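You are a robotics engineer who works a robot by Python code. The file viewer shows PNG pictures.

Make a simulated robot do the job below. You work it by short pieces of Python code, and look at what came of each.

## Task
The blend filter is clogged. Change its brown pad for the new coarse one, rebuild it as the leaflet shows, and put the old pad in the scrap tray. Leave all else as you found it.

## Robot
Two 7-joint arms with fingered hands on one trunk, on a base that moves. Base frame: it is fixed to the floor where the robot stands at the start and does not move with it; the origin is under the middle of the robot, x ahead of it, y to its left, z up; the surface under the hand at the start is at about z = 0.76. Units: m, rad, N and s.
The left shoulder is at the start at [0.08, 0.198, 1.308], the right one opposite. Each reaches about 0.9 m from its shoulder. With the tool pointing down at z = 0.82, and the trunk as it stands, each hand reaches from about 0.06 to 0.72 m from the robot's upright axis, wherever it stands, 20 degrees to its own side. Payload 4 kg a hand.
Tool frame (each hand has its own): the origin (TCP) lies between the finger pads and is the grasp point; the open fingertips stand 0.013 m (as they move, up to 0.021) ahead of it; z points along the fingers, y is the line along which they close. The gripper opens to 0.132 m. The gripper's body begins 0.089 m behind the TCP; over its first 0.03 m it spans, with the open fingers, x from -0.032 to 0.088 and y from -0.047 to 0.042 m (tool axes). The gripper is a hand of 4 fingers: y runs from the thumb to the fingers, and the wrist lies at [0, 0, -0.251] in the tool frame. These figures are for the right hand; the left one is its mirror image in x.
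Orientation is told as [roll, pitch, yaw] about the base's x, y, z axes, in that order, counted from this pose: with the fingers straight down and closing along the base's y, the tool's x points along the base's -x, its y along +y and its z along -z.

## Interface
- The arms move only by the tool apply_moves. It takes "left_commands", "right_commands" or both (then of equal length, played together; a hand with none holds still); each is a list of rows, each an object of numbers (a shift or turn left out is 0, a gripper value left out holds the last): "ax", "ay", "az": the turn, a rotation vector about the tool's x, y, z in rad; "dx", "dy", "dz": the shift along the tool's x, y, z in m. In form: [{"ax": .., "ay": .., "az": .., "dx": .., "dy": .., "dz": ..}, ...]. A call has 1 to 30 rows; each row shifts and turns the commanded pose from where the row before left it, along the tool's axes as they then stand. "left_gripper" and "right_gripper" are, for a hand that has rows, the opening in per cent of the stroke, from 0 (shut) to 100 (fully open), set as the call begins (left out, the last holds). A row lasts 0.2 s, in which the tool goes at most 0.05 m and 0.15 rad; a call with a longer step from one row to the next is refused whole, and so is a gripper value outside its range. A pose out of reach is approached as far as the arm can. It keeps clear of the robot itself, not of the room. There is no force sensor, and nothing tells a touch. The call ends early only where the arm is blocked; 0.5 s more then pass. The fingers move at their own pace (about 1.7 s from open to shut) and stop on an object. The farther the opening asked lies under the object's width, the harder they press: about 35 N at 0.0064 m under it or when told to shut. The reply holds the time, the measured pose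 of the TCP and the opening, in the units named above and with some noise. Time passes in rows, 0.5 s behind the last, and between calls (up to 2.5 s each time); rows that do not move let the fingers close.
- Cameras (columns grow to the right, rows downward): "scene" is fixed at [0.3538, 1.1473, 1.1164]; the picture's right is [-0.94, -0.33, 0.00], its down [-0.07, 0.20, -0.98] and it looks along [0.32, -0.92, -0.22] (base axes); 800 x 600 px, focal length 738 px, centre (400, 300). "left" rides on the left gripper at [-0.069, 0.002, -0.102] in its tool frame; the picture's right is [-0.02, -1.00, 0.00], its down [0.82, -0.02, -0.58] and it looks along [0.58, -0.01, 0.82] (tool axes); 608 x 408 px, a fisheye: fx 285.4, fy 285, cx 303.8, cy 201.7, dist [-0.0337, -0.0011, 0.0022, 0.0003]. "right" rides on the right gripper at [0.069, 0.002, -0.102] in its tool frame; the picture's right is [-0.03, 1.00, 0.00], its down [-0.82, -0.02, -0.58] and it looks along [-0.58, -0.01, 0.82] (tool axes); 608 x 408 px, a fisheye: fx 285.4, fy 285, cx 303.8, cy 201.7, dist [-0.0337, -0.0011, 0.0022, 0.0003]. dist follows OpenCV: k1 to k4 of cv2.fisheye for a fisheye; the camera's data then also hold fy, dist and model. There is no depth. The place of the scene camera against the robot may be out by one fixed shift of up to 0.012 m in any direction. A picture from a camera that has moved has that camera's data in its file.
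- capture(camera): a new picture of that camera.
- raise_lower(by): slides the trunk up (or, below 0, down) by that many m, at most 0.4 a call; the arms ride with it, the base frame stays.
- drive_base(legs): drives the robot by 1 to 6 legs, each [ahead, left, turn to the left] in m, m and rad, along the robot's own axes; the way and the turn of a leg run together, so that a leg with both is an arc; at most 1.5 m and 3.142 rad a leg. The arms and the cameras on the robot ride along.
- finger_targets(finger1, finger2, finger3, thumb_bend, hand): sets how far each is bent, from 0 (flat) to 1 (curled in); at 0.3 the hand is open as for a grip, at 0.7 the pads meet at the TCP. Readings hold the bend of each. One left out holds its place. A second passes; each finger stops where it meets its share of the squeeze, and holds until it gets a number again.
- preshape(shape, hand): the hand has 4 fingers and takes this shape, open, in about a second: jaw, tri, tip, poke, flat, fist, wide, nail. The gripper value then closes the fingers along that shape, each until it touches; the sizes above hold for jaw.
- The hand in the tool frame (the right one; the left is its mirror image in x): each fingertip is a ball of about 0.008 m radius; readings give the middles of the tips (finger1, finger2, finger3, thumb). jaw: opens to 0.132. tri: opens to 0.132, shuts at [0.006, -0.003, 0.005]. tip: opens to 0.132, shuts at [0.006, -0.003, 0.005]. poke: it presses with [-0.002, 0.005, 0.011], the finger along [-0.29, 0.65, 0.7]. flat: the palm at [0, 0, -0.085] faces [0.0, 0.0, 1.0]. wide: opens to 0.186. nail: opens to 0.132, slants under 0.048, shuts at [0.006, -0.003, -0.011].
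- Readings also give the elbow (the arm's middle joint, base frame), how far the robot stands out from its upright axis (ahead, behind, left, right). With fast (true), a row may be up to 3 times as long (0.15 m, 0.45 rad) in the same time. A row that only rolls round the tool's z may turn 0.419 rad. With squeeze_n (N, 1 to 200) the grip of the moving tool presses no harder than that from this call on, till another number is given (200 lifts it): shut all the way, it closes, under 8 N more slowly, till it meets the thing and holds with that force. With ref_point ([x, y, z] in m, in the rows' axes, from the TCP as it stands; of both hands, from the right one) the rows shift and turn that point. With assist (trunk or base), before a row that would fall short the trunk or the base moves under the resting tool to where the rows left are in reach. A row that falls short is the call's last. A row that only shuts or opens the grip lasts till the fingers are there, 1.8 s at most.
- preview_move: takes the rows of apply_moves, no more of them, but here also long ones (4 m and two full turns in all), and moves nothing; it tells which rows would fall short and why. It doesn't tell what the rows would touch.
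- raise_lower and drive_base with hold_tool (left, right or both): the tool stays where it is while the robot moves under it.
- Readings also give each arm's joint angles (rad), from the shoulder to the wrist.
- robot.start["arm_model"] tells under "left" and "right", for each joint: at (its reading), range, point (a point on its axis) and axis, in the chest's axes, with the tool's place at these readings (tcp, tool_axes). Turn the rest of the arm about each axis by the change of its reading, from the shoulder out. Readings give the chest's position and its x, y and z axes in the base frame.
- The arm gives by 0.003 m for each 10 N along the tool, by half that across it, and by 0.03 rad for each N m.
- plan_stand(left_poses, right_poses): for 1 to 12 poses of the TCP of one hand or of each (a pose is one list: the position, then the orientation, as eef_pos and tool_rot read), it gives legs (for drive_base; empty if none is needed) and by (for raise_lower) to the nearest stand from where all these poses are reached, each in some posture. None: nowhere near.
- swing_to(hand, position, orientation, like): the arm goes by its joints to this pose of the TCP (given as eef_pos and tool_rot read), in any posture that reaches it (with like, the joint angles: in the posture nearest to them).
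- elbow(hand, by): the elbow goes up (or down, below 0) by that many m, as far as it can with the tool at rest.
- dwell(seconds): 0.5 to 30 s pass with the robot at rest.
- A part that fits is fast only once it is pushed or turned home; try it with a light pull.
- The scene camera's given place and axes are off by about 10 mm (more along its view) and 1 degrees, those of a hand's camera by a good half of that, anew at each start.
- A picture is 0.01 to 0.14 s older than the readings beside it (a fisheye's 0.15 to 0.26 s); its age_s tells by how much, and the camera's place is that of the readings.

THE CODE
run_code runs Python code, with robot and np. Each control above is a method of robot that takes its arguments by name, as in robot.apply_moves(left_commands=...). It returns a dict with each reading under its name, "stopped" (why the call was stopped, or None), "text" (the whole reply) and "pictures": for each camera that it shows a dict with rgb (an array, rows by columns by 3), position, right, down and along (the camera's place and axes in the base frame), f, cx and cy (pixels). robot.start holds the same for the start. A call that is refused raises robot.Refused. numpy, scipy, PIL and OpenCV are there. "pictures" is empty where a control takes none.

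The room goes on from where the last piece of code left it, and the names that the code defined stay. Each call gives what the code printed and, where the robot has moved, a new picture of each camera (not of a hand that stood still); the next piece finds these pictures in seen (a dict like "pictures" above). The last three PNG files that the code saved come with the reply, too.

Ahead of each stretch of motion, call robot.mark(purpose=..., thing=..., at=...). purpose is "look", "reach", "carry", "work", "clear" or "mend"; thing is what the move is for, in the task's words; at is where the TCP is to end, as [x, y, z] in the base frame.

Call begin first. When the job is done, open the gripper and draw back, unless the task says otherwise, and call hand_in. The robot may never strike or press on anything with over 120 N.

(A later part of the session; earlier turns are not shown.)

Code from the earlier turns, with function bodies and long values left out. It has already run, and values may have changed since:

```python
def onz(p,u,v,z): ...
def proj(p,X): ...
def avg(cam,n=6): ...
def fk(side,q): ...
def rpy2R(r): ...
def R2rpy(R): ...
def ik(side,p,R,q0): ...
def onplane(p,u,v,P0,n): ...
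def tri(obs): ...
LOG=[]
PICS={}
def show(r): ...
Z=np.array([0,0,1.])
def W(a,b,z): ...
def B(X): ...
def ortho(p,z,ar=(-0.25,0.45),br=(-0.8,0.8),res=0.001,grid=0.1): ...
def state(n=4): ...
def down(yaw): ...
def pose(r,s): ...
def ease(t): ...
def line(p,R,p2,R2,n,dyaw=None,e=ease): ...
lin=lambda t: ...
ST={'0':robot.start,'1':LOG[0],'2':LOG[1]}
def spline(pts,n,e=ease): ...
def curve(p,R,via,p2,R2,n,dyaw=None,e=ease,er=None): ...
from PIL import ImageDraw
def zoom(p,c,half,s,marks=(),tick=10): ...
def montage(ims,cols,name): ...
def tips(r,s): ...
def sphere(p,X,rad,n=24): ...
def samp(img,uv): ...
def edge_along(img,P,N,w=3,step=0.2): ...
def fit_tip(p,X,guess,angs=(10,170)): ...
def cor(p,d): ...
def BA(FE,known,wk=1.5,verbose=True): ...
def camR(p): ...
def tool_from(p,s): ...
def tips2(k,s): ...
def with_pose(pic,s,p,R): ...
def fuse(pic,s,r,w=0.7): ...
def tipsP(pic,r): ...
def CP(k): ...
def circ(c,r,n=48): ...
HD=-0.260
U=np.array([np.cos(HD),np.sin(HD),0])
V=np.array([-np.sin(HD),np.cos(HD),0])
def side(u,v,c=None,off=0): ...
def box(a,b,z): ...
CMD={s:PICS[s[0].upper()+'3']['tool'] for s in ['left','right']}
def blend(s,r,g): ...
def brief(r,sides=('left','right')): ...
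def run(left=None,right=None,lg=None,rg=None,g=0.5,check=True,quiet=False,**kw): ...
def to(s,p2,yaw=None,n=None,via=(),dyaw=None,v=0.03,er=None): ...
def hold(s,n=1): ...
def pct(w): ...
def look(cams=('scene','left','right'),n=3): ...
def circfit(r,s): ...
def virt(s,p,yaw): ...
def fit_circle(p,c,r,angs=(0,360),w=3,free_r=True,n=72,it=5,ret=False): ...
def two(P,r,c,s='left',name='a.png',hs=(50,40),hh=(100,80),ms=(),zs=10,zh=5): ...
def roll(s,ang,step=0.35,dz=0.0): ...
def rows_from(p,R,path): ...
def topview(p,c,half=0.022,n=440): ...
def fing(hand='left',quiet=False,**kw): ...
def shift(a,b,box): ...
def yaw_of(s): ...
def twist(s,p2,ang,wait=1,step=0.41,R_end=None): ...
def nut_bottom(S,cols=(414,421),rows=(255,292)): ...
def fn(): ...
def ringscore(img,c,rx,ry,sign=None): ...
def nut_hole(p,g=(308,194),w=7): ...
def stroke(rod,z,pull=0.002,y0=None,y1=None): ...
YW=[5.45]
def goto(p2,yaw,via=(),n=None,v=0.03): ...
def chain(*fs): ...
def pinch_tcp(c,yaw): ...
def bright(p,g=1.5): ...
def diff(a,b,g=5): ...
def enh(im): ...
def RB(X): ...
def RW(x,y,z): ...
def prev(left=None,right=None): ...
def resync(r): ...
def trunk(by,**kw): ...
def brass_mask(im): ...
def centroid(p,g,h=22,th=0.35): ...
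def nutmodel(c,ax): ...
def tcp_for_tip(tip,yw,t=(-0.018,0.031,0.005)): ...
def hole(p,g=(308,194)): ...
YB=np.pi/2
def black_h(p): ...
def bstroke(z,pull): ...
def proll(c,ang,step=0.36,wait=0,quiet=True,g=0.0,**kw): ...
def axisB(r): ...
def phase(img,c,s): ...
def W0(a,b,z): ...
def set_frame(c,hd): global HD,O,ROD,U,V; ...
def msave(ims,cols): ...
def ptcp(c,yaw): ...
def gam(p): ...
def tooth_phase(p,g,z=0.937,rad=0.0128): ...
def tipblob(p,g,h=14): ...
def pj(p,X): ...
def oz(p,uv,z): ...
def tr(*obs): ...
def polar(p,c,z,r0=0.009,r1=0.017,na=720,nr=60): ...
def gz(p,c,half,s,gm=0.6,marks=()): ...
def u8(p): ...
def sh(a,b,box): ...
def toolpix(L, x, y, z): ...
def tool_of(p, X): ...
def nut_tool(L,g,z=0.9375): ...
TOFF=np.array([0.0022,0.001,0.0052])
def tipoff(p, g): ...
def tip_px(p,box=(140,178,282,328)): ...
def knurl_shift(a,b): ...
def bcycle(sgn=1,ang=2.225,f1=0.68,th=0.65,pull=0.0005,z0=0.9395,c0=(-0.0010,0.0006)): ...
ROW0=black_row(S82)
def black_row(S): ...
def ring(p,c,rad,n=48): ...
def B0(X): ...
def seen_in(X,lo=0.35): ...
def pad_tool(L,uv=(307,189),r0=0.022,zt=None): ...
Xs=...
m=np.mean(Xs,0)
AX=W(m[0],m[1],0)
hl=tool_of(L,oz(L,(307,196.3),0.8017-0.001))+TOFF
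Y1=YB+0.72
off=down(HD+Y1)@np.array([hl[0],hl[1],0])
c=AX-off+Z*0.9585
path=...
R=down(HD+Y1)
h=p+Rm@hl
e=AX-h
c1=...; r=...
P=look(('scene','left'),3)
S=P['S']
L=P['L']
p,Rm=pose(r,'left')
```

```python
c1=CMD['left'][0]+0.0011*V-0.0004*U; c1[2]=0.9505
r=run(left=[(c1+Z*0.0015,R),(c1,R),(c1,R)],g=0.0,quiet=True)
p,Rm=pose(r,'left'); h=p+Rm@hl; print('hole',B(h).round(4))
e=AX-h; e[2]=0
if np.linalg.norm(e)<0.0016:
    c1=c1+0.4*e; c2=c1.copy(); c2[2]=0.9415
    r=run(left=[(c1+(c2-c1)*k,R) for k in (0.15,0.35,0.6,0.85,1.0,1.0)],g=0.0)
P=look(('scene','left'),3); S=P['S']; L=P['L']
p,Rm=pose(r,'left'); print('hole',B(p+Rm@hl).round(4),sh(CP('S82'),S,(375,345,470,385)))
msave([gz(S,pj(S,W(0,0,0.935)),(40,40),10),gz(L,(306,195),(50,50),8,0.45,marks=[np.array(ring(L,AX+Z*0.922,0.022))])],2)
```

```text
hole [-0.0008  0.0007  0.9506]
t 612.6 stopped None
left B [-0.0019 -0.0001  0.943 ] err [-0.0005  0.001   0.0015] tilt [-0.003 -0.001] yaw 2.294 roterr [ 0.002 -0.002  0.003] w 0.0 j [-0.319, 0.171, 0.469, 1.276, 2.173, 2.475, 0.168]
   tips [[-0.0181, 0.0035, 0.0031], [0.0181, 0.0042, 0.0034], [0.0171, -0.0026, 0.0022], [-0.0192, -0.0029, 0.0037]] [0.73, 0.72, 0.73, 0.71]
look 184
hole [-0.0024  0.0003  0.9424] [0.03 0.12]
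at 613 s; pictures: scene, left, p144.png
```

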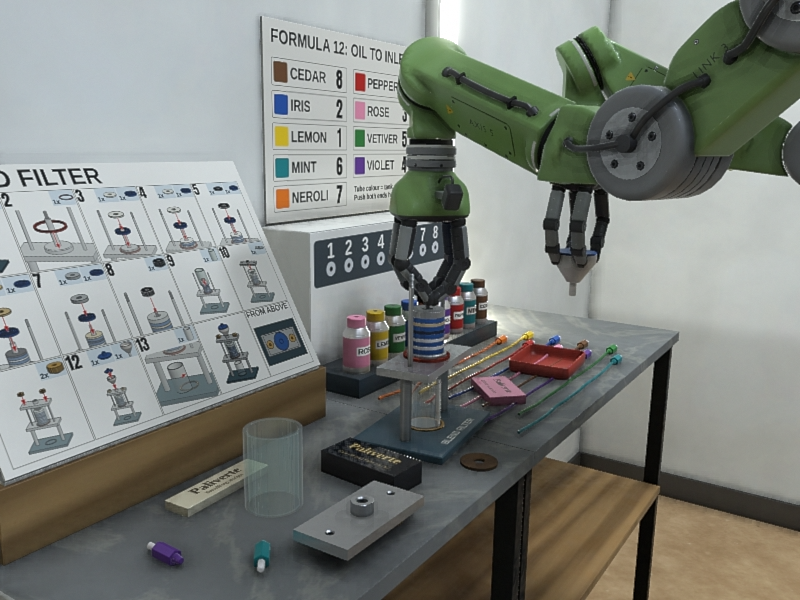

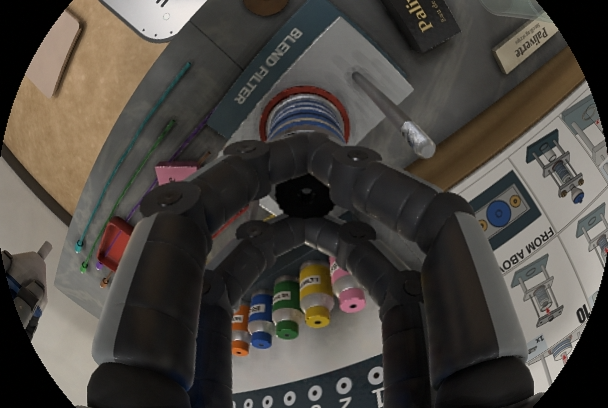

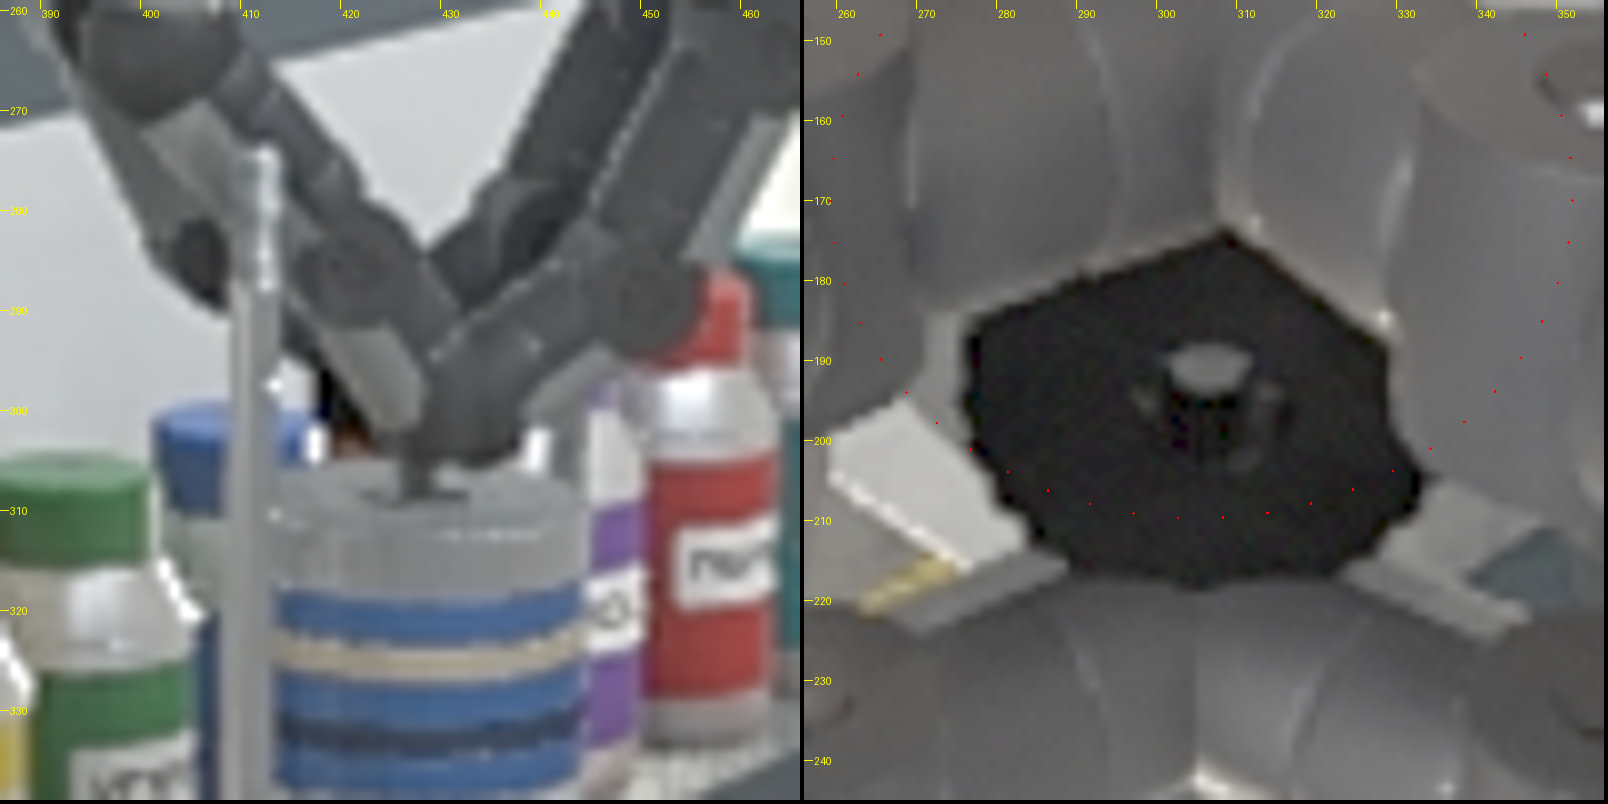

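```python
def wroll(c,ang,step=0.3,wait=0,rest=1,**kw):
    path=twist('left',c,ang,wait=wait,step=step); path=path+[path[-1]]*rest
    r=run(left=path,g=0.0,**kw); YW[0]+=ang; return r
A=L
robot.mark(purpose="work", thing="black nut", at=[float(v) for v in AX+Z*0.941])
c=CMD['left'][0].copy(); c[2]=0.9410
r=wroll(c,-1.44,step=0.25)
P=look(('scene','left'),4); S=P['S']; L=P['L']
print(sh(CP('S82'),S,(375,345,470,385)))
try: print(knurl_shift(A,L))
except Exception as e: print(e)
msave([gz(A,(306,197),(40,32),10,0.45),gz(L,(306,197),(40,32),10,0.45)],2)
```

```text
t 614.4 stopped None
left B [-0.0018 -0.0001  0.9425] err [-0.0004  0.0011  0.0015] tilt [ 0.003 -0.005] yaw 0.851 roterr [ 0.006 -0.002  0.001] w 0.0 j [-0.319, 0.08, 0.677, 1.112, 2.238, 2.386, -1.208]
   tips [[-0.0181, 0.0035, 0.0031], [0.0183, 0.0028, 0.0028], [0.0171, -0.0026, 0.0022], [-0.0192, -0.0029, 0.0037]] [0.73, 0.72, 0.73, 0.71]
look 185
[0.03 0.13]
(array([-0.39,  0.28]), array([307.4, 152.8]), array([298.2, 153.5]))
at 614 s; pictures: scene, left, p145.png
```

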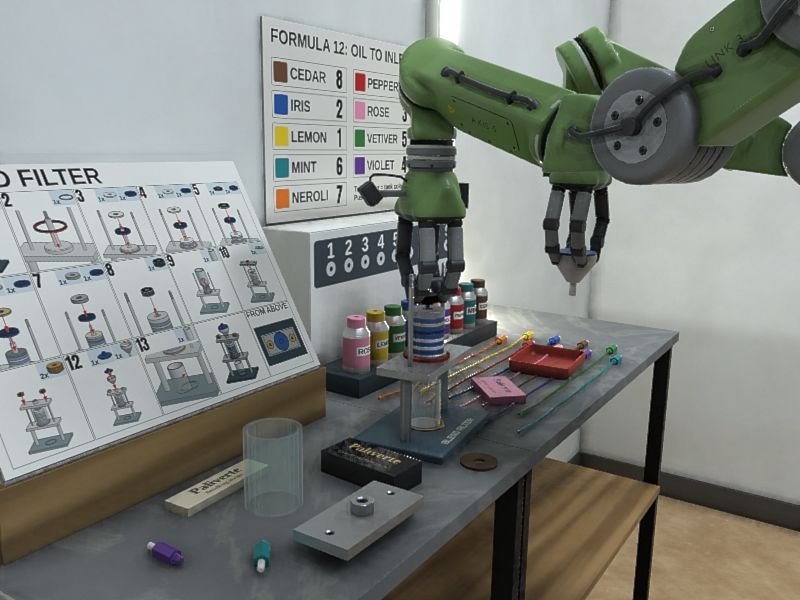

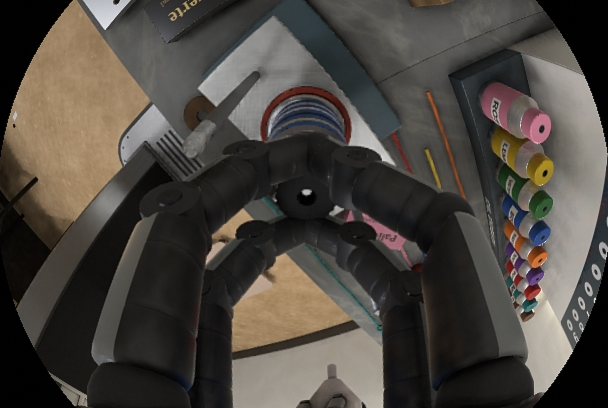

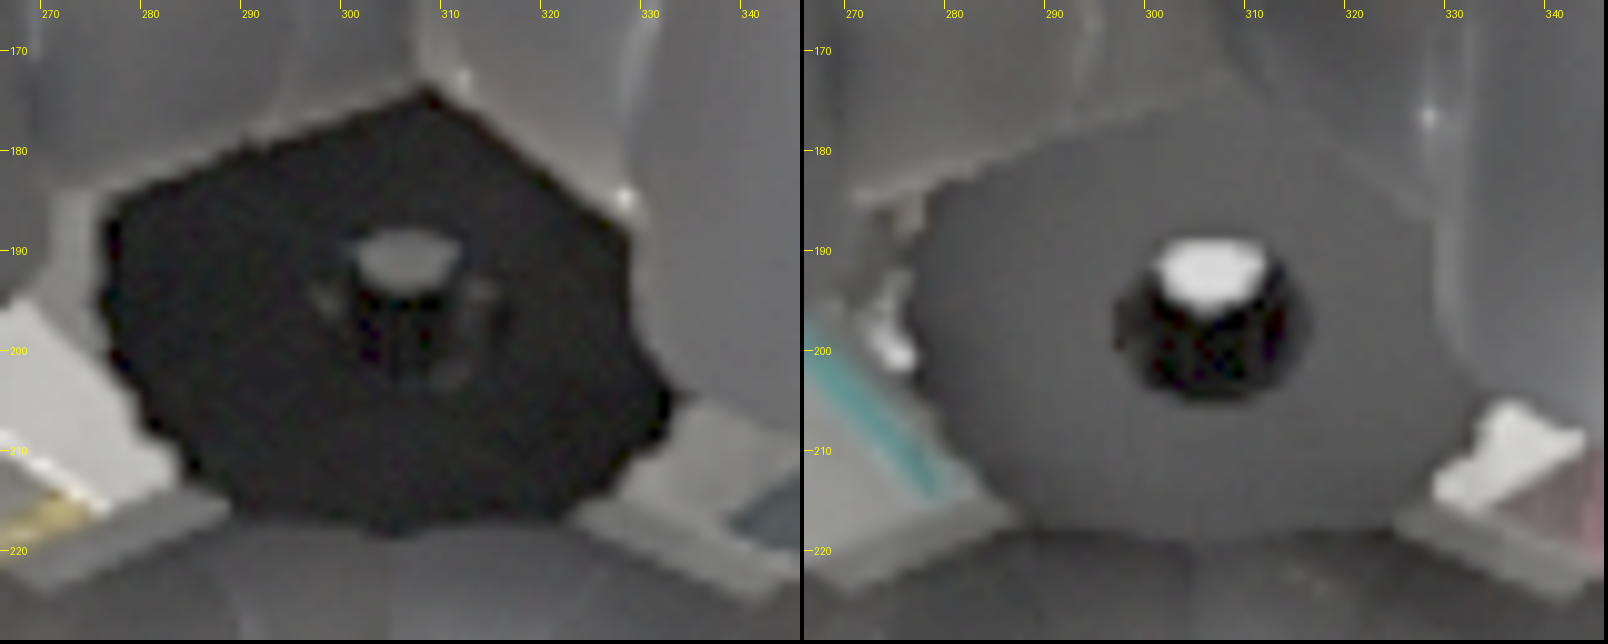

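```python
def tip_gap(L,c=(306.5,197)):
    img=np.asarray(L['rgb'],float).mean(2)
    # hole centre from the dark ring, then edges along the middle column
    ys=np.arange(c[1]-16,c[1]+14,0.1)
    from scipy.ndimage import map_coordinates
    row=np.array([map_coordinates(img,[np.full(9,y),c[0]+np.linspace(-2,2,9)],order=1).mean() for y in ys])
    k=row.argmax(); hi=row[k]; face=row[-10:].mean()
    j=k+row[k:].argmin(); lo=row[j]
    t_lo=ys[k+np.argmax(row[k:]<(hi+lo)/2)]; t_hi=ys[k-np.argmax(row[k::-1]<(hi+face)/2)]
    h_lo=ys[j+np.argmax(row[j:]>(face+lo)/2)]
    return round(t_hi,1),round(t_lo,1),round(h_lo,1),round(h_lo-t_lo,2)
print(tip_gap(CP('L185')))
WT=[1.44]
def wcycle(ang=1.5,z0=0.9412,sq=25):
    z=z0-WT[0]/(2*np.pi)*0.001
    c=AX+Z*z
    robot.mark(purpose="work", thing="black nut", at=[float(v) for v in c])
    r0=wroll(c,(YB+ang/2)-YW[0],step=0.41,wait=2,rest=0,lg=pct(0.016),quiet=True)
    A=look(('left',),2)['L']
    r=wroll(c,-ang,step=0.3,wait=2,rest=0,lg=0,squeeze_n=sq,quiet=True); WT[0]+=ang
    P=look(('scene','left'),3)
    st=sh(CP('S82'),P['S'],(375,345,470,385))
    print('t',r['t'],'turns',round(WT[0]/6.283,2),B(r0['left_eef_pos']).round(4),B(r['left_eef_pos']).round(4),np.abs(np.array(r['left_fingertips'])[:,1]),'stand',st,tip_gap(P['L']))
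    return A,P['L'],P['S'],st
ims=[]
for i in range(3):
    A,L,S,st=wcycle()
    ims+=[gz(A,(306,197),(45,36),6,0.45),gz(L,(306,197),(45,36),6,0.45)]
    if abs(st[0]-0.03)>0.25: break
msave(ims[0::2]+ims[1::2],len(ims)//2)
```

```text
(np.float64(188.9), np.float64(194.7), np.float64(205.1), np.float64(10.4))
look 186
look 187
t 619.4 turns 0.47 [-0.0016  0.0018  0.9404] [-0.0039  0.0003  0.9393] [0.0051 0.0034 0.0048 0.0026] stand [0.03 0.12] (np.float64(192.3), np.float64(197.6), np.float64(207.8), np.float64(10.2))
look 188
look 189
t 624.4 turns 0.71 [-0.0021  0.003   0.9405] [-0.0023  0.0011  0.9395] [0.0046 0.0043 0.005  0.0041] stand [0.04 0.11] (np.float64(192.4), np.float64(198.4), np.float64(208.1), np.float64(9.7))
look 190
look 191
t 629.4 turns 0.95 [-0.0005  0.0031  0.9392] [-0.001   0.0008  0.9393] [0.0042 0.0026 0.0041 0.0023] stand [0.02 0.12] (np.float64(192.3), np.float64(198.7), np.float64(208.3), np.float64(9.6))
at 629 s; pictures: scene, p146.png
```

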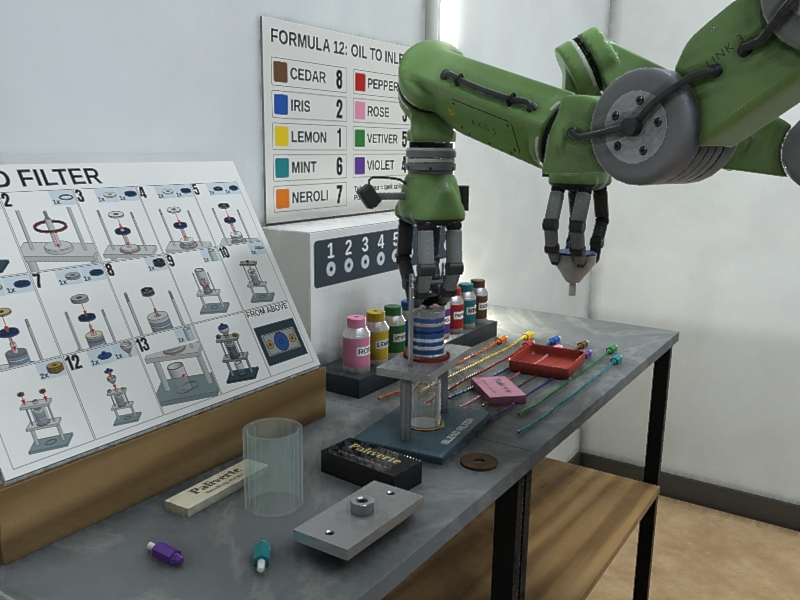

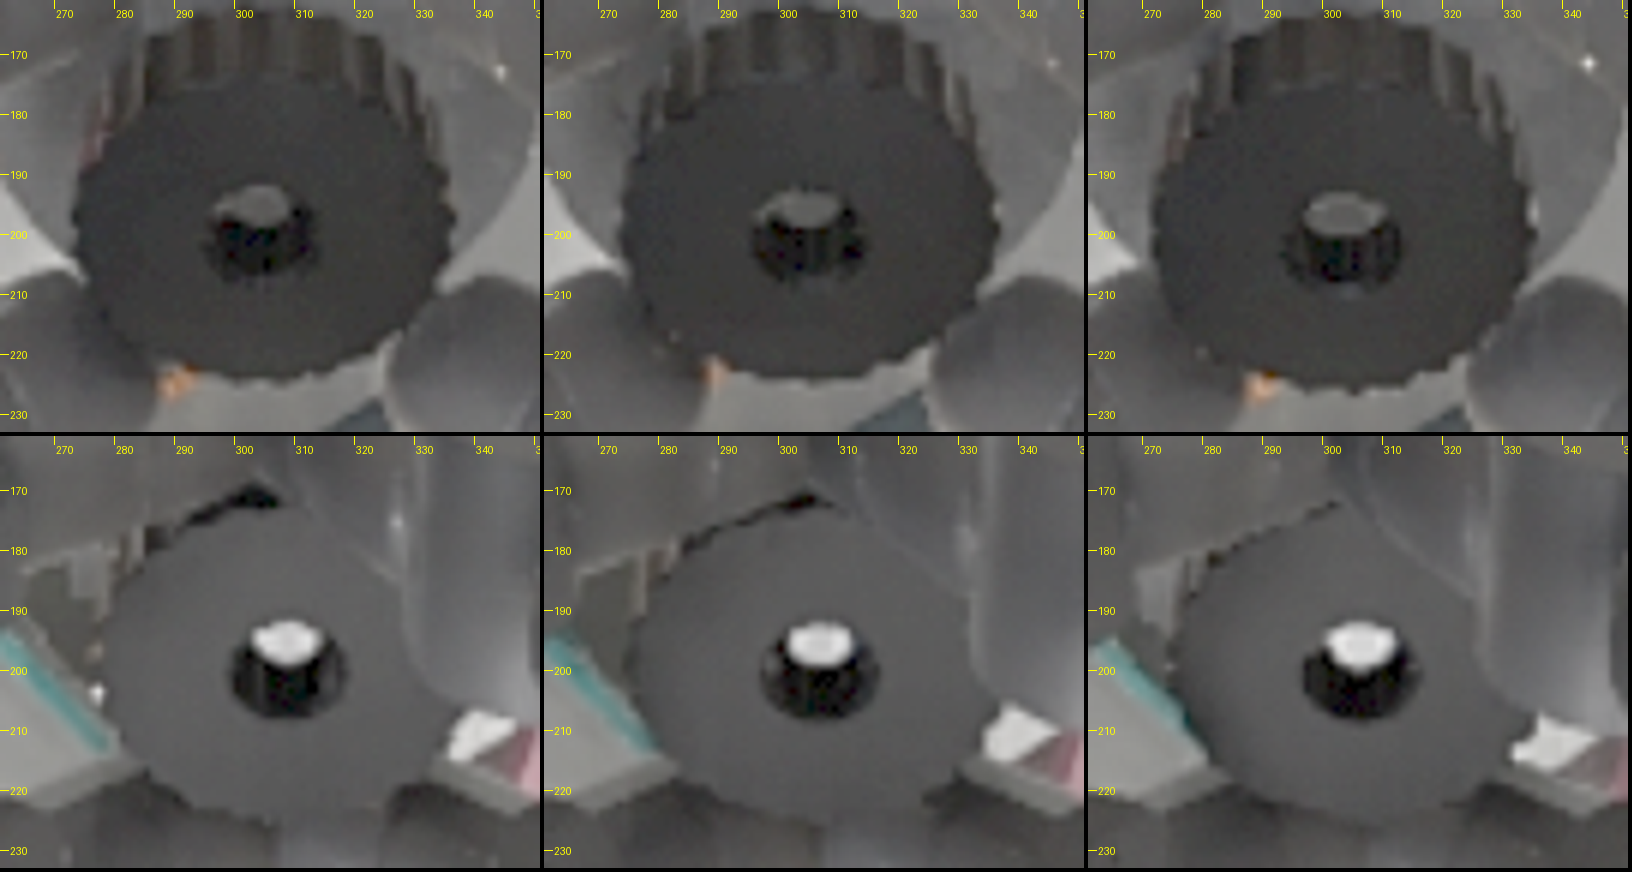

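```python
ims=[]
for i in range(6):
    A,L,S,st=wcycle(z0=0.9422)
    ims+=[gz(A,(306,197),(40,30),4,0.45),gz(L,(306,197),(40,30),4,0.45)]
    if abs(st[0]-0.03)>0.25: break
msave(ims[0::2]+ims[1::2],len(ims)//2)
```

```text
look 192
look 193
t 634.4 turns 1.18 [-0.0021  0.0022  0.9411] [-0.0009  0.0001  0.9395] [0.0063 0.005  0.0051 0.0037] stand [0.03 0.12] (np.float64(190.7), np.float64(197.6), np.float64(206.6), np.float64(9.0))
look 194
look 195
t 639.3 turns 1.42 [-0.0021  0.0021  0.9406] [-0.0008  0.0004  0.9392] [0.0059 0.0055 0.0052 0.0036] stand [0.03 0.12] (np.float64(190.3), np.float64(197.4), np.float64(206.4), np.float64(9.0))
look 196
look 197
t 644.9 turns 1.66 [-0.0005  0.0024  0.9405] [-0.0009  0.0003  0.9404] [0.0036 0.0024 0.002  0.0025] stand [0.03 0.12] (np.float64(190.4), np.float64(198.3), np.float64(206.5), np.float64(8.2))
look 198
look 199
t 650.4 turns 1.9 [-0.0012  0.0014  0.94  ] [-0.0018  0.0001  0.9408] [0.0057 0.0049 0.0054 0.0035] stand [0.03 0.12] (np.float64(190.2), np.float64(197.8), np.float64(206.3), np.float64(8.5))
look 200
look 201
t 655.6 turns 2.14 [-0.0006  0.0013  0.9391] [-0.0019  0.0015  0.9385] [0.0048 0.005  0.0048 0.0044] stand [0.03 0.12] (np.float64(190.3), np.float64(198.4), np.float64(206.4), np.float64(8.0))
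look 202
look 203
t 660.6 turns 2.38 [-0.0016  0.0022  0.9403] [-0.0012  0.0005  0.9403] [0.0064 0.0045 0.0052 0.0046] stand [0.03 0.12] (np.float64(190.9), np.float64(198.9), np.float64(206.4), np.float64(7.5))
at 661 s; pictures: scene, p147.png
```

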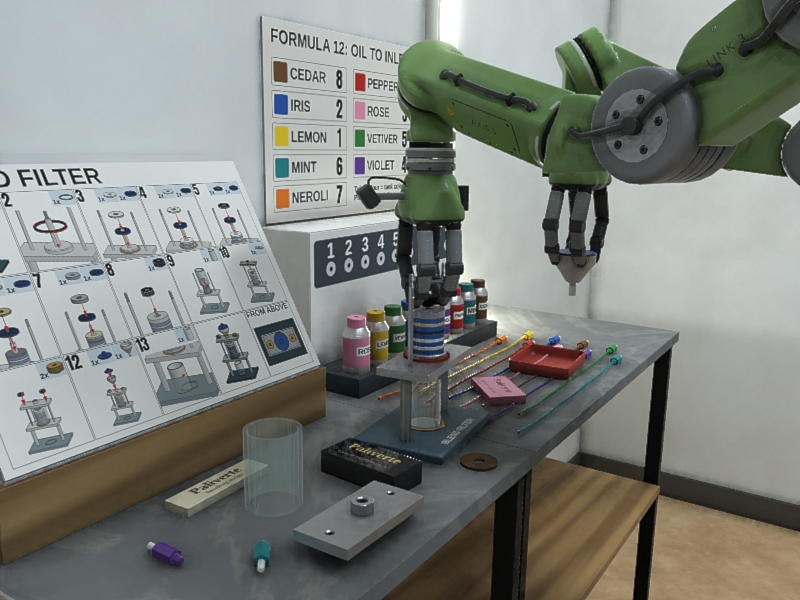

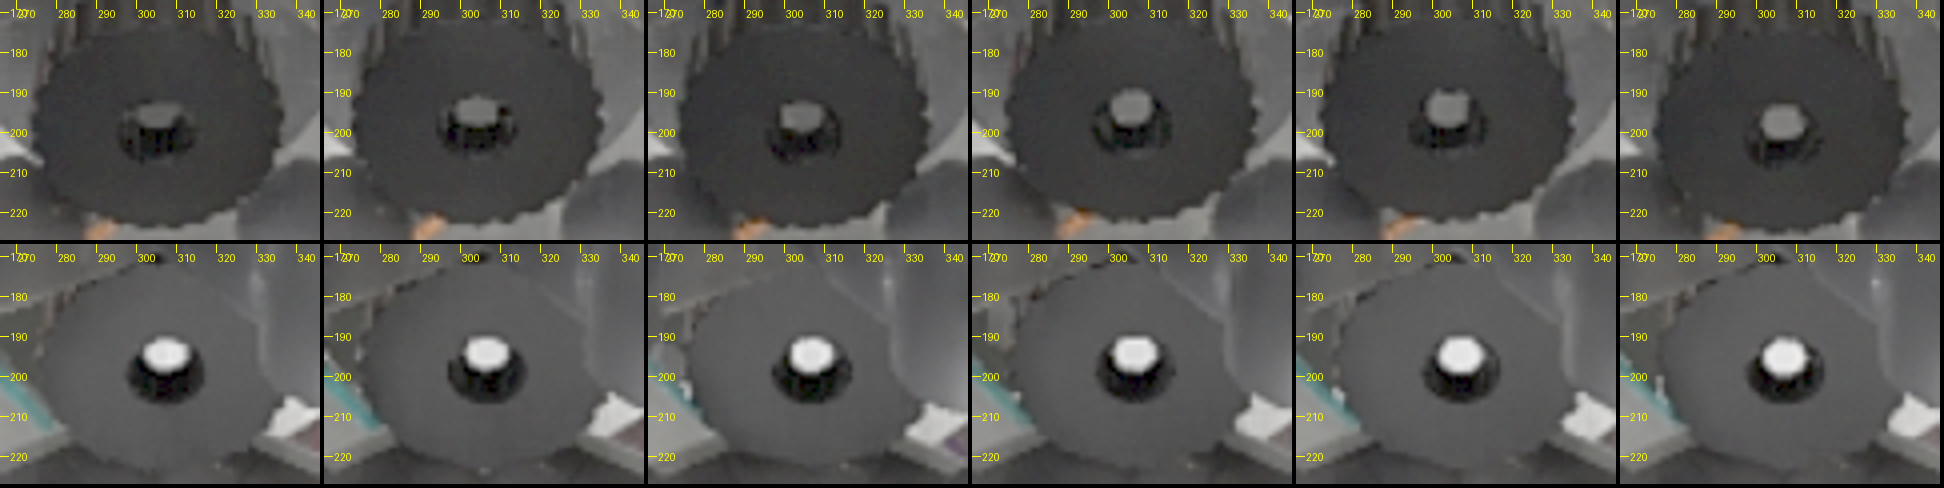

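```python
ims=[];out=[]
for k in range(60,112):
    key='L%d'%k
    if key not in PICS: continue
    r_=ST[str(k)]; p,Rm=pose(r_,'left'); b=B(p)
    if np.hypot(b[0],b[1])<0.04 and 0.93<b[2]<0.97 and r_['t']<386:
        L_=CP(key); uv=pj(L_,(AX if r_['t']>314 else W(-0.0095,-0.008,0))+Z*0.9375)
        im=gz(L_,uv,(22,22),5,0.45); ImageDraw.Draw(im).text((30,200),key+' t%.0f'%r_['t'],fill=(0,255,0)); ims.append(im); out.append((key,r_['t'],b.round(4),uv.round(1)))
for o in out: print(o)
msave(ims[:32],8)
```

```text
('L62', 233.0, array([-0.0097, -0.0084,  0.9586]), array([305.3, 172.8]))
('L67', 249.4, array([-0.0105, -0.0053,  0.9347]), array([302.8, 195.6]))
('L71', 269.5, array([-0.0093, -0.0059,  0.9387]), array([311.2, 199.6]))
('L72', 271.8, array([-0.0102, -0.0081,  0.9384]), array([308. , 197.3]))
('L73', 308.2, array([-0.0265, -0.013 ,  0.9399]), array([306.7, 154.9]))
('L74', 313.5, array([ 0.0067, -0.0153,  0.9403]), array([304.5, 156.6]))
('L75', 315.8, array([ 0.007 , -0.0142,  0.967 ]), array([325.3, 138.3]))
('L76', 323.3, array([0.0122, 0.0041, 0.9423]), array([304.2, 218.1]))
('L77', 325.3, array([0.0121, 0.0028, 0.9403]), array([301.5, 218.6]))
('L78', 327.6, array([-0.0026,  0.0119,  0.9397]), array([310.6, 217.4]))
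('L79', 329.7, array([-0.0156,  0.0042,  0.9418]), array([311.8, 218.2]))
('L80', 331.0, array([-0.0207,  0.0055,  0.939 ]), array([313.3, 230.8]))
('L82', 333.8, array([0.005 , 0.0179, 0.9395]), array([299.9, 229.7]))
('L83', 336.7, array([0.0038, 0.0165, 0.9384]), array([302.1, 228.4]))
('L84', 338.4, array([-0.0024,  0.0129,  0.9383]), array([302.6, 221.4]))
('L85', 340.2, array([0.0015, 0.012 , 0.9396]), array([304. , 218.6]))
('L87', 343.1, array([0.0019, 0.0151, 0.94  ]), array([303.7, 223.8]))
('L88', 346.6, array([0.0025, 0.0189, 0.9362]), array([303.8, 234.9]))
('L89', 348.3, array([0.0004, 0.0205, 0.9378]), array([302.6, 234.9]))
('L90', 348.9, array([-0.0008,  0.0211,  0.9372]), array([305. , 235.6]))
('L91', 350.0, array([-0.0016,  0.0195,  0.9409]), array([306. , 228.1]))
('L92', 351.1, array([-0.0006,  0.0181,  0.9409]), array([304.3, 225.6]))
('L93', 352.2, array([-0.0006,  0.022 ,  0.9396]), array([304.7, 234. ]))
('L94', 355.0, array([ 0.    , -0.0009,  0.9383]), array([303.3, 195.1]))
('L95', 357.8, array([-0.0004, -0.0005,  0.9381]), array([304.6, 195.9]))
('L96', 359.5, array([-0.0014, -0.0002,  0.9407]), array([305.9, 191.8]))
('L97', 362.5, array([-0.0008,  0.0006,  0.9415]), array([305.4, 191.6]))
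('L98', 364.7, array([0.0013, 0.0181, 0.9569]), array([306.3, 205. ]))
('L99', 364.7, array([0.0013, 0.0181, 0.9569]), array([306.3, 205. ]))
('L100', 366.5, array([0.0014, 0.0187, 0.9491]), array([307.1, 215.6]))
('L101', 368.2, array([0.0033, 0.0197, 0.9493]), array([303. , 217.8]))
('L102', 369.5, array([0.0019, 0.0192, 0.9477]), array([305.4, 218. ]))
('L103', 371.0, array([-0.0036,  0.0182,  0.9392]), array([311.5, 227.9]))
('L104', 374.8, array([-0.0002,  0.0191,  0.9542]), array([306.6, 208.9]))
('L105', 377.1, array([0.0009, 0.019 , 0.9513]), array([303.8, 213.1]))
('L106', 378.4, array([-0.0031,  0.0167,  0.9517]), array([306.9, 208.7]))
('L107', 379.3, array([-0.0003,  0.0178,  0.9516]), array([305.8, 210.7]))
('L108', 383.3, array([-0.005 , -0.0179,  0.9398]), array([306.4, 155.3]))
('L109', 384.9, array([-0.0048, -0.0161,  0.9371]), array([307. , 161.9]))
at 661 s; pictures: p148.png
```

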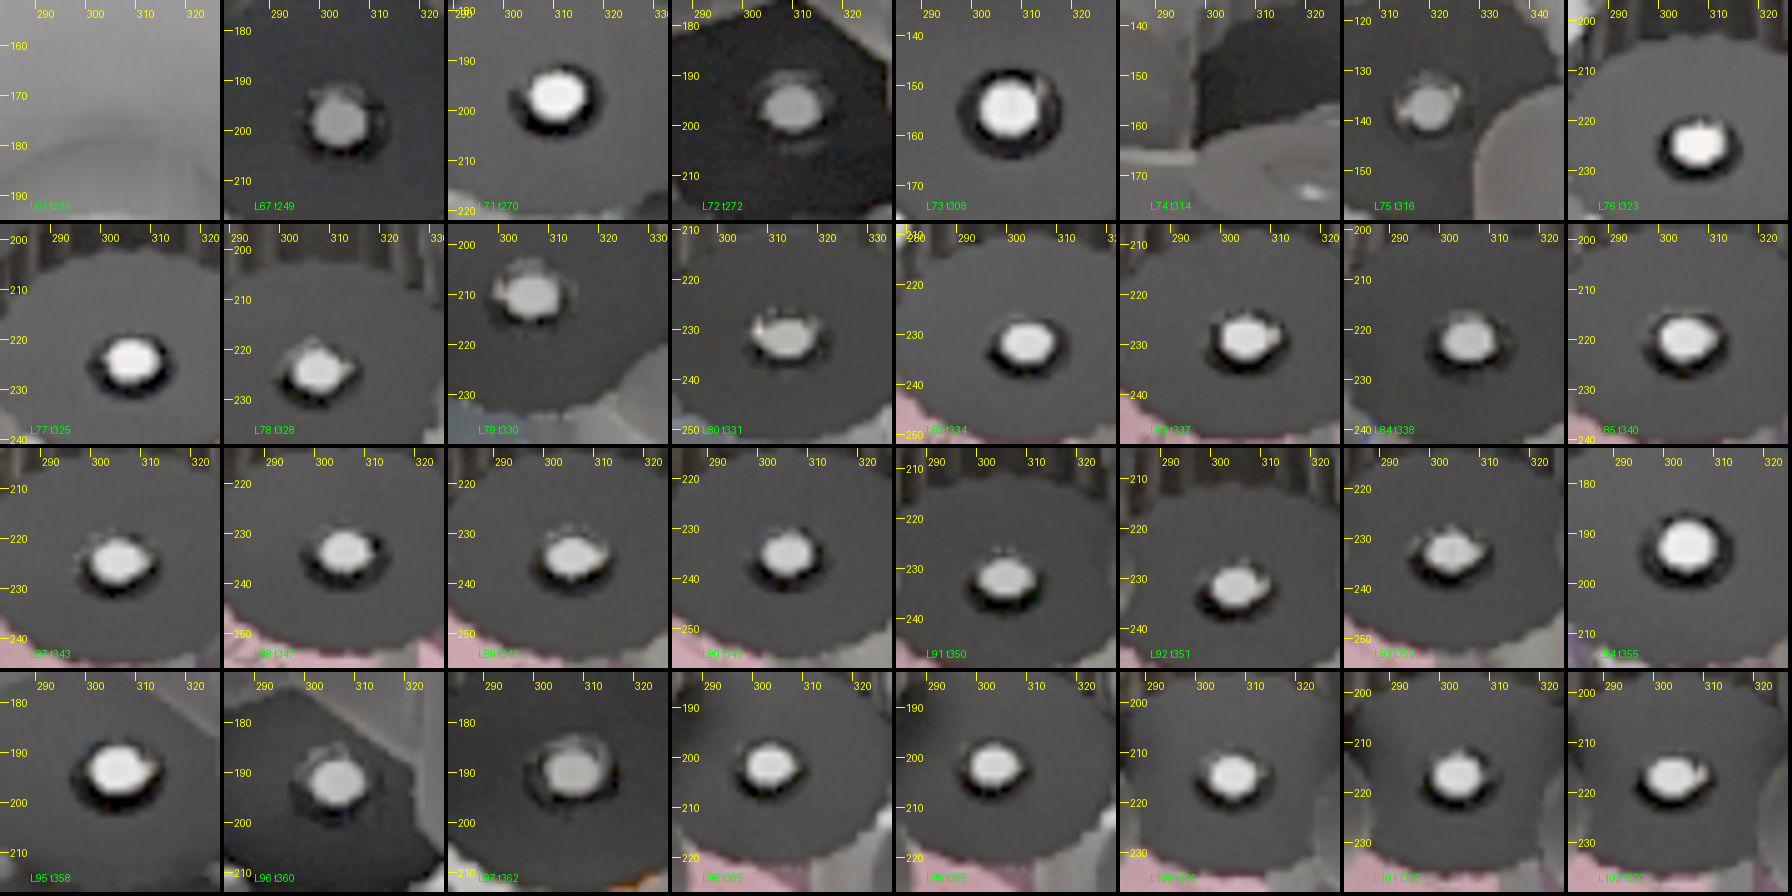

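```python
print('tight',tip_gap(CP('L71'),(310.5,197.5)),tip_gap(CP('L94'),(304.5,193.5)),tip_gap(CP('L95'),(306,194.5)))
ims=[]
for i in range(5):
    A,L,S,st=wcycle(z0=0.9424)
    ims+=[gz(A,(306,197),(40,30),4,0.45),gz(L,(306,197),(40,30),4,0.45)]
    if abs(st[0]-0.03)>0.25: break
msave(ims[0::2]+ims[1::2],len(ims)//2)
```

```text
tight (np.float64(192.8), np.float64(200.8), np.float64(205.4), np.float64(4.6)) (np.float64(187.8), np.float64(196.0), np.float64(201.0), np.float64(5.0)) (np.float64(188.9), np.float64(197.1), np.float64(202.3), np.float64(5.2))
look 204
look 205
t 665.9 turns 2.62 [0.0006 0.0026 0.9398] [-0.0009  0.0012  0.9393] [0.0061 0.004  0.0048 0.0042] stand [0.03 0.12] (np.float64(190.3), np.float64(198.5), np.float64(205.8), np.float64(7.3))
look 206
look 207
t 671.4 turns 2.86 [-0.0018  0.0021  0.9399] [-0.0003 -0.      0.9403] [0.0057 0.005  0.0046 0.0035] stand [0.03 0.12] (np.float64(190.4), np.float64(198.6), np.float64(205.6), np.float64(7.0))
look 208
look 209
t 676.4 turns 3.09 [-0.0008  0.0027  0.9395] [-0.0017  0.0004  0.9384] [0.0065 0.0037 0.0026 0.0037] stand [0.03 0.12] (np.float64(191.4), np.float64(199.6), np.float64(206.2), np.float64(6.6))
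look 210
look 211
t 681.5 turns 3.33 [-0.0019  0.0016  0.9399] [-0.0011 -0.0004  0.9396] [0.0058 0.0038 0.0056 0.003 ] stand [0.03 0.12] (np.float64(191.4), np.float64(199.6), np.float64(205.8), np.float64(6.2))
look 212
look 213
t 686.7 turns 3.57 [-0.0006  0.0013  0.9394] [-0.0013  0.0015  0.9382] [0.0042 0.0048 0.0037 0.0019] stand [0.03 0.12] (np.float64(192.6), np.float64(200.7), np.float64(206.5), np.float64(5.8))
at 687 s; pictures: scene, p149.png
```

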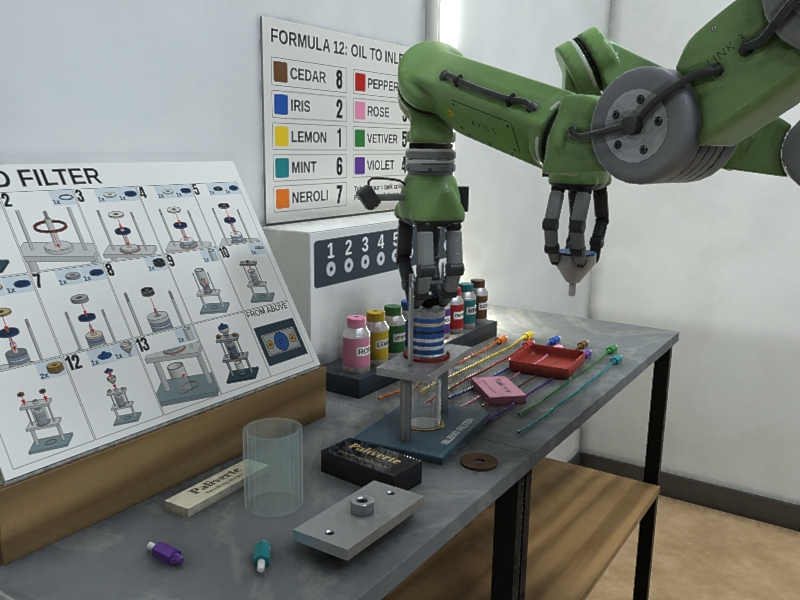

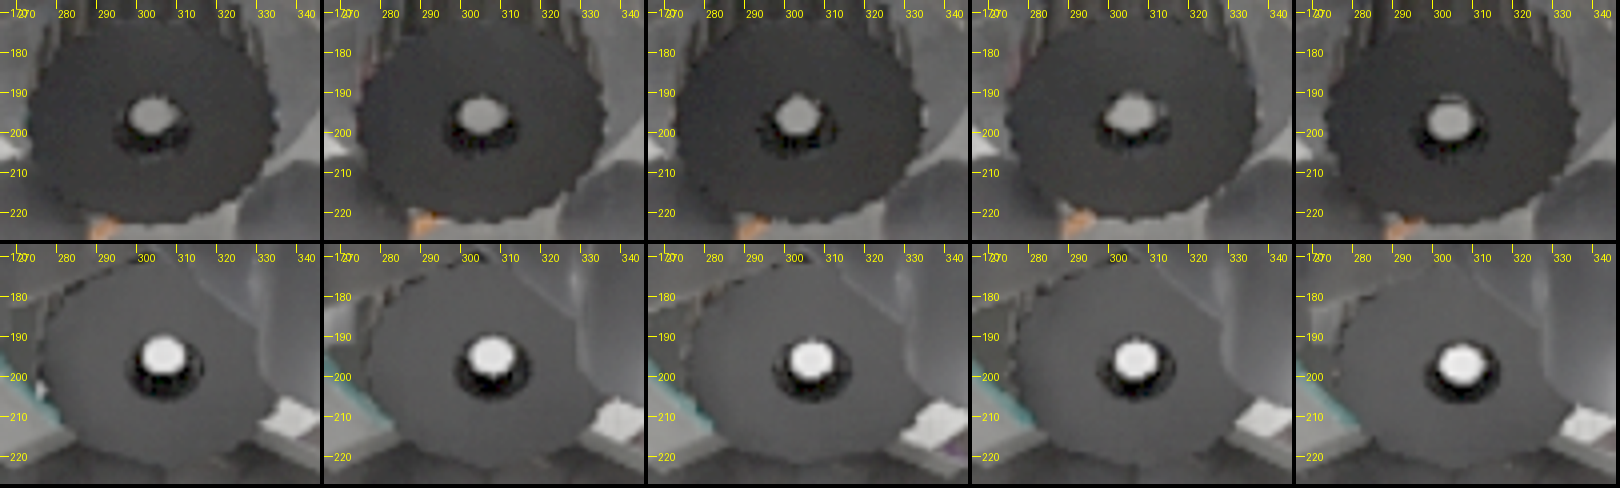

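```python
from scipy.ndimage import map_coordinates
def knurl(L,ztop,guess=None,r0=0.0129,nt=24,plot=False):
    c=AX+Z*ztop if guess is None else oz(L,guess,ztop)
    # centre from the hole's rim and the outline
    c,rr,e=fit_circle(L,c,0.0039,w=4,free_r=False)
    c2,r2,e2=fit_circle(L,c,r0,w=2,free_r=False)
    d=np.array(L['position'])-c2; a0=np.arctan2(d@V,d@U)
    img=np.asarray(L['rgb'],float).mean(2)
    out=[]
    for lo,hi,kind in [(-0.9,0.9,'side'),(np.pi-1.1,np.pi+1.1,'rim')]:
        t=a0+np.linspace(lo,hi,240); D=np.cos(t)[:,None]*U+np.sin(t)[:,None]*V
        if kind=='side': pts=[c2+D*r0-Z*h for h in np.linspace(0.003,0.009,7)]
        else: pts=[c2+D*(r0+q) for q in np.linspace(-0.0005,0.0005,5)]
        v=np.mean([map_coordinates(img,proj(L,p_)[:,::-1].T-0.5,order=1) for p_ in pts],0)
        v=np.log(v+8); v=v-np.polyval(np.polyfit(t-a0,v,7),t-a0) if kind=='side' else v-np.polyval(np.polyfit(t-a0-np.pi,v,7),t-a0-np.pi)
        f=(v*np.hanning(len(v))*np.exp(-1j*nt*t)).sum()/len(v)*4
        out+=[round((-np.angle(f)/(2*np.pi))%1,2),round(abs(f),3)]
    return out,B(c2).round(4)
for i,k in enumerate(range(186,214,2)):
    turns=(1.44+1.5*i)/6.283
    print(k,round(turns,2),'expected phase',round((-(1.5*i)/(2*np.pi)*24)%1,2),knurl(CP('L%d'%k),0.9414-turns*0.001,guess=(304,199)))
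```

```text
186 0.23 expected phase 0.0 ([np.float64(0.64), np.float64(0.071), np.float64(0.86), np.float64(0.177)], array([-0.0015,  0.0014,  0.9412]))
188 0.47 expected phase 0.27 ([np.float64(0.3), np.float64(0.075), np.float64(0.6), np.float64(0.152)], array([-0.0016,  0.0018,  0.9409]))
190 0.71 expected phase 0.54 ([np.float64(0.38), np.float64(0.04), np.float64(0.71), np.float64(0.2)], array([-0.0008,  0.0011,  0.9407]))
192 0.95 expected phase 0.81 ([np.float64(0.82), np.float64(0.061), np.float64(0.99), np.float64(0.155)], array([-0.0013,  0.0005,  0.9405]))
194 1.18 expected phase 0.08 ([np.float64(0.24), np.float64(0.045), np.float64(0.52), np.float64(0.236)], array([-0.002 ,  0.001 ,  0.9402]))
196 1.42 expected phase 0.35 ([np.float64(0.42), np.float64(0.073), np.float64(0.6), np.float64(0.222)], array([-0.0001,  0.0013,  0.94  ]))
198 1.66 expected phase 0.62 ([np.float64(0.52), np.float64(0.058), np.float64(0.83), np.float64(0.229)], array([-0.001 ,  0.0008,  0.9397]))
200 1.9 expected phase 0.89 ([np.float64(0.94), np.float64(0.051), np.float64(0.13), np.float64(0.261)], array([-0.0015,  0.001 ,  0.9395]))
202 2.14 expected phase 0.16 ([np.float64(0.99), np.float64(0.084), np.float64(0.24), np.float64(0.203)], array([0.0001, 0.0007, 0.9393]))
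204 2.38 expected phase 0.43 ([np.float64(0.19), np.float64(0.076), np.float64(0.37), np.float64(0.155)], array([0.0006, 0.0008, 0.939 ]))
206 2.62 expected phase 0.7 ([np.float64(0.61), np.float64(0.063), np.float64(0.85), np.float64(0.215)], array([-0.0005,  0.0012,  0.9388]))
208 2.86 expected phase 0.97 ([np.float64(0.12), np.float64(0.063), np.float64(0.32), np.float64(0.183)], array([-0.0006,  0.0015,  0.9385]))
210 3.09 expected phase 0.25 ([np.float64(0.07), np.float64(0.065), np.float64(0.35), np.float64(0.209)], array([-0.0011,  0.0006,  0.9383]))
212 3.33 expected phase 0.52 ([np.float64(0.78), np.float64(0.057), np.float64(0.92), np.float64(0.189)], array([0.0002, 0.0005, 0.9381]))
at 687 s; pictures: none, as the robot has not moved
```

```python
ims=[]
for i in range(3):
    A,L,S,st=wcycle(z0=0.9426)
    print('   knurl before',knurl(A,0.9378,guess=(304,198)))
    ims+=[gz(A,(306,197),(40,30),6,0.45),gz(L,(306,197),(40,30),6,0.45)]
    if abs(st[0]-0.03)>0.25: break
msave(ims[0::2]+ims[1::2],len(ims)//2)
```

```text
look 214
look 215
t 691.7 turns 3.81 [-0.002   0.0028  0.9389] [-0.0015  0.0011  0.9387] [0.0074 0.0032 0.0039 0.0021] stand [0.03 0.12] (np.float64(192.5), np.float64(200.6), np.float64(206.4), np.float64(5.8))
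   knurl before ([np.float64(0.96), np.float64(0.036), np.float64(0.18), np.float64(0.187)], array([-0.0026,  0.0018,  0.9378]))
look 216
look 217
t 696.9 turns 4.05 [-0.0011  0.0026  0.9385] [-0.0012  0.0008  0.9384] [0.0059 0.0053 0.0046 0.0042] stand [0.03 0.12] (np.float64(192.4), np.float64(200.6), np.float64(205.9), np.float64(5.3))
   knurl before ([np.float64(0.32), np.float64(0.058), np.float64(0.54), np.float64(0.186)], array([-0.0012,  0.0009,  0.9378]))
look 218
look 219
t 701.9 turns 4.29 [-0.0017  0.002   0.9394] [-0.0017  0.0004  0.9387] [0.0064 0.0042 0.0049 0.0028] stand [0.03 0.12] (np.float64(190.8), np.float64(199.0), np.float64(204.4), np.float64(5.4))
   knurl before ([np.float64(0.83), np.float64(0.062), np.float64(0.99), np.float64(0.24)], array([-0.0022,  0.0011,  0.9378]))
at 702 s; pictures: scene, p150.png
```

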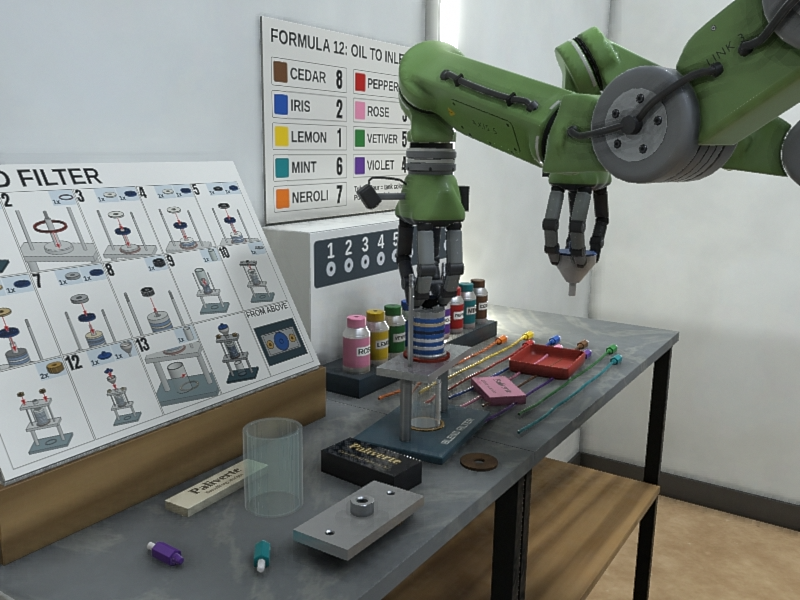

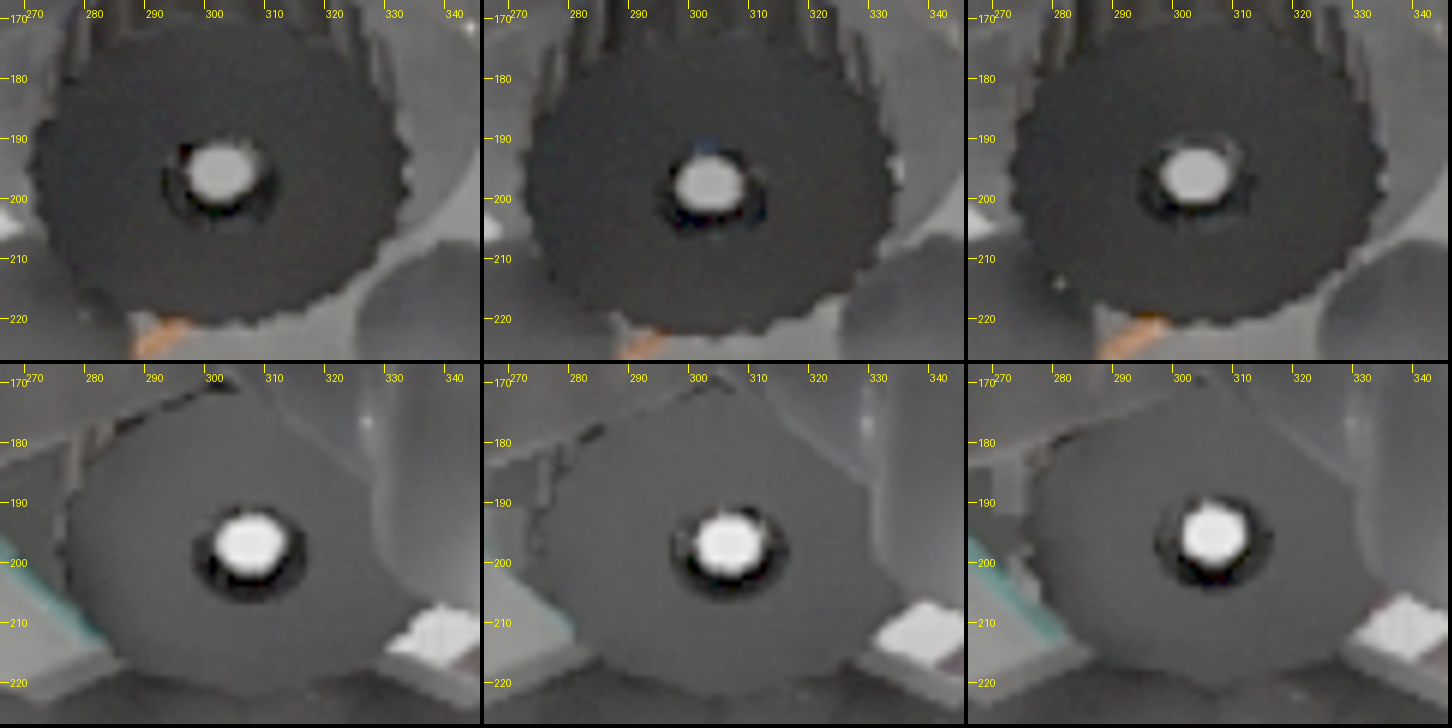

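```python
CN=W(-0.0014,0.0008,0.9385)
robot.mark(purpose="work", thing="black nut", at=[float(v) for v in ptcp(CN,YB+0.2)])
pa=twist('left',CN+Z*0.0005,(YB+0.2)-YW[0],wait=2,step=0.41); YW[0]=YB+0.2
R=pa[-1][1]; t1=ptcp(CN,YW[0])
pa+=[(CN+Z*0.0005+(t1-CN-Z*0.0005)*k,R) for k in (0.4,0.8,1,1)]
r=run(left=pa,lg=pct(0.036),g=0.0); print(axisB(r))
P=look(('scene','left'),4); S=P['S']; L=P['L']
print(knurl(L,0.9375),sh(CP('S82'),S,(375,345,470,385)),(ROW0-black_row(S))*1.27)
tl,res=nut_tool(L,pj(L,AX+Z*0.9375)); print((tl+TOFF).round(4),B(res[0]).round(4))
print('ref',(nut_tool(CP('L108'),(306.4,155.3))[0]+TOFF).round(4))
msave([gz(S,pj(S,W(0,0,0.935)),(40,40),7),gz(L,(306,160),(70,70),4,0.5),gz(CP('L108'),(306,160),(70,70),4,0.5)],3)
```

```text
t 704.8 stopped None
left B [ 0.0021 -0.0161  0.9387] err [-0.0001  0.0008  0.0002] tilt [0. 0.] yaw 1.768 roterr [ 0.     0.    -0.003] w 0.0363 j [-0.349, 0.164, 0.543, 1.169, 2.232, 2.396, -0.271]
   tips [[-0.0181, 0.0255, 0.0051], [0.0187, 0.0261, 0.0049], [0.0178, -0.0261, 0.005], [-0.0177, -0.0266, 0.0055]] [0.59, 0.59, 0.59, 0.59]
[-0.0014  0.0016  0.9387]
look 220
([np.float64(0.18), np.float64(0.033), np.float64(0.42), np.float64(0.24)], array([-0.001 ,  0.0009,  0.9375])) [0.01 0.13] 0.011427390854555028
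[-0.0176  0.0001  0.0007] [-0.001   0.0009  0.9375]
ref [-0.0179  0.0008  0.0018]
at 705 s; pictures: scene, left, p151.png
```

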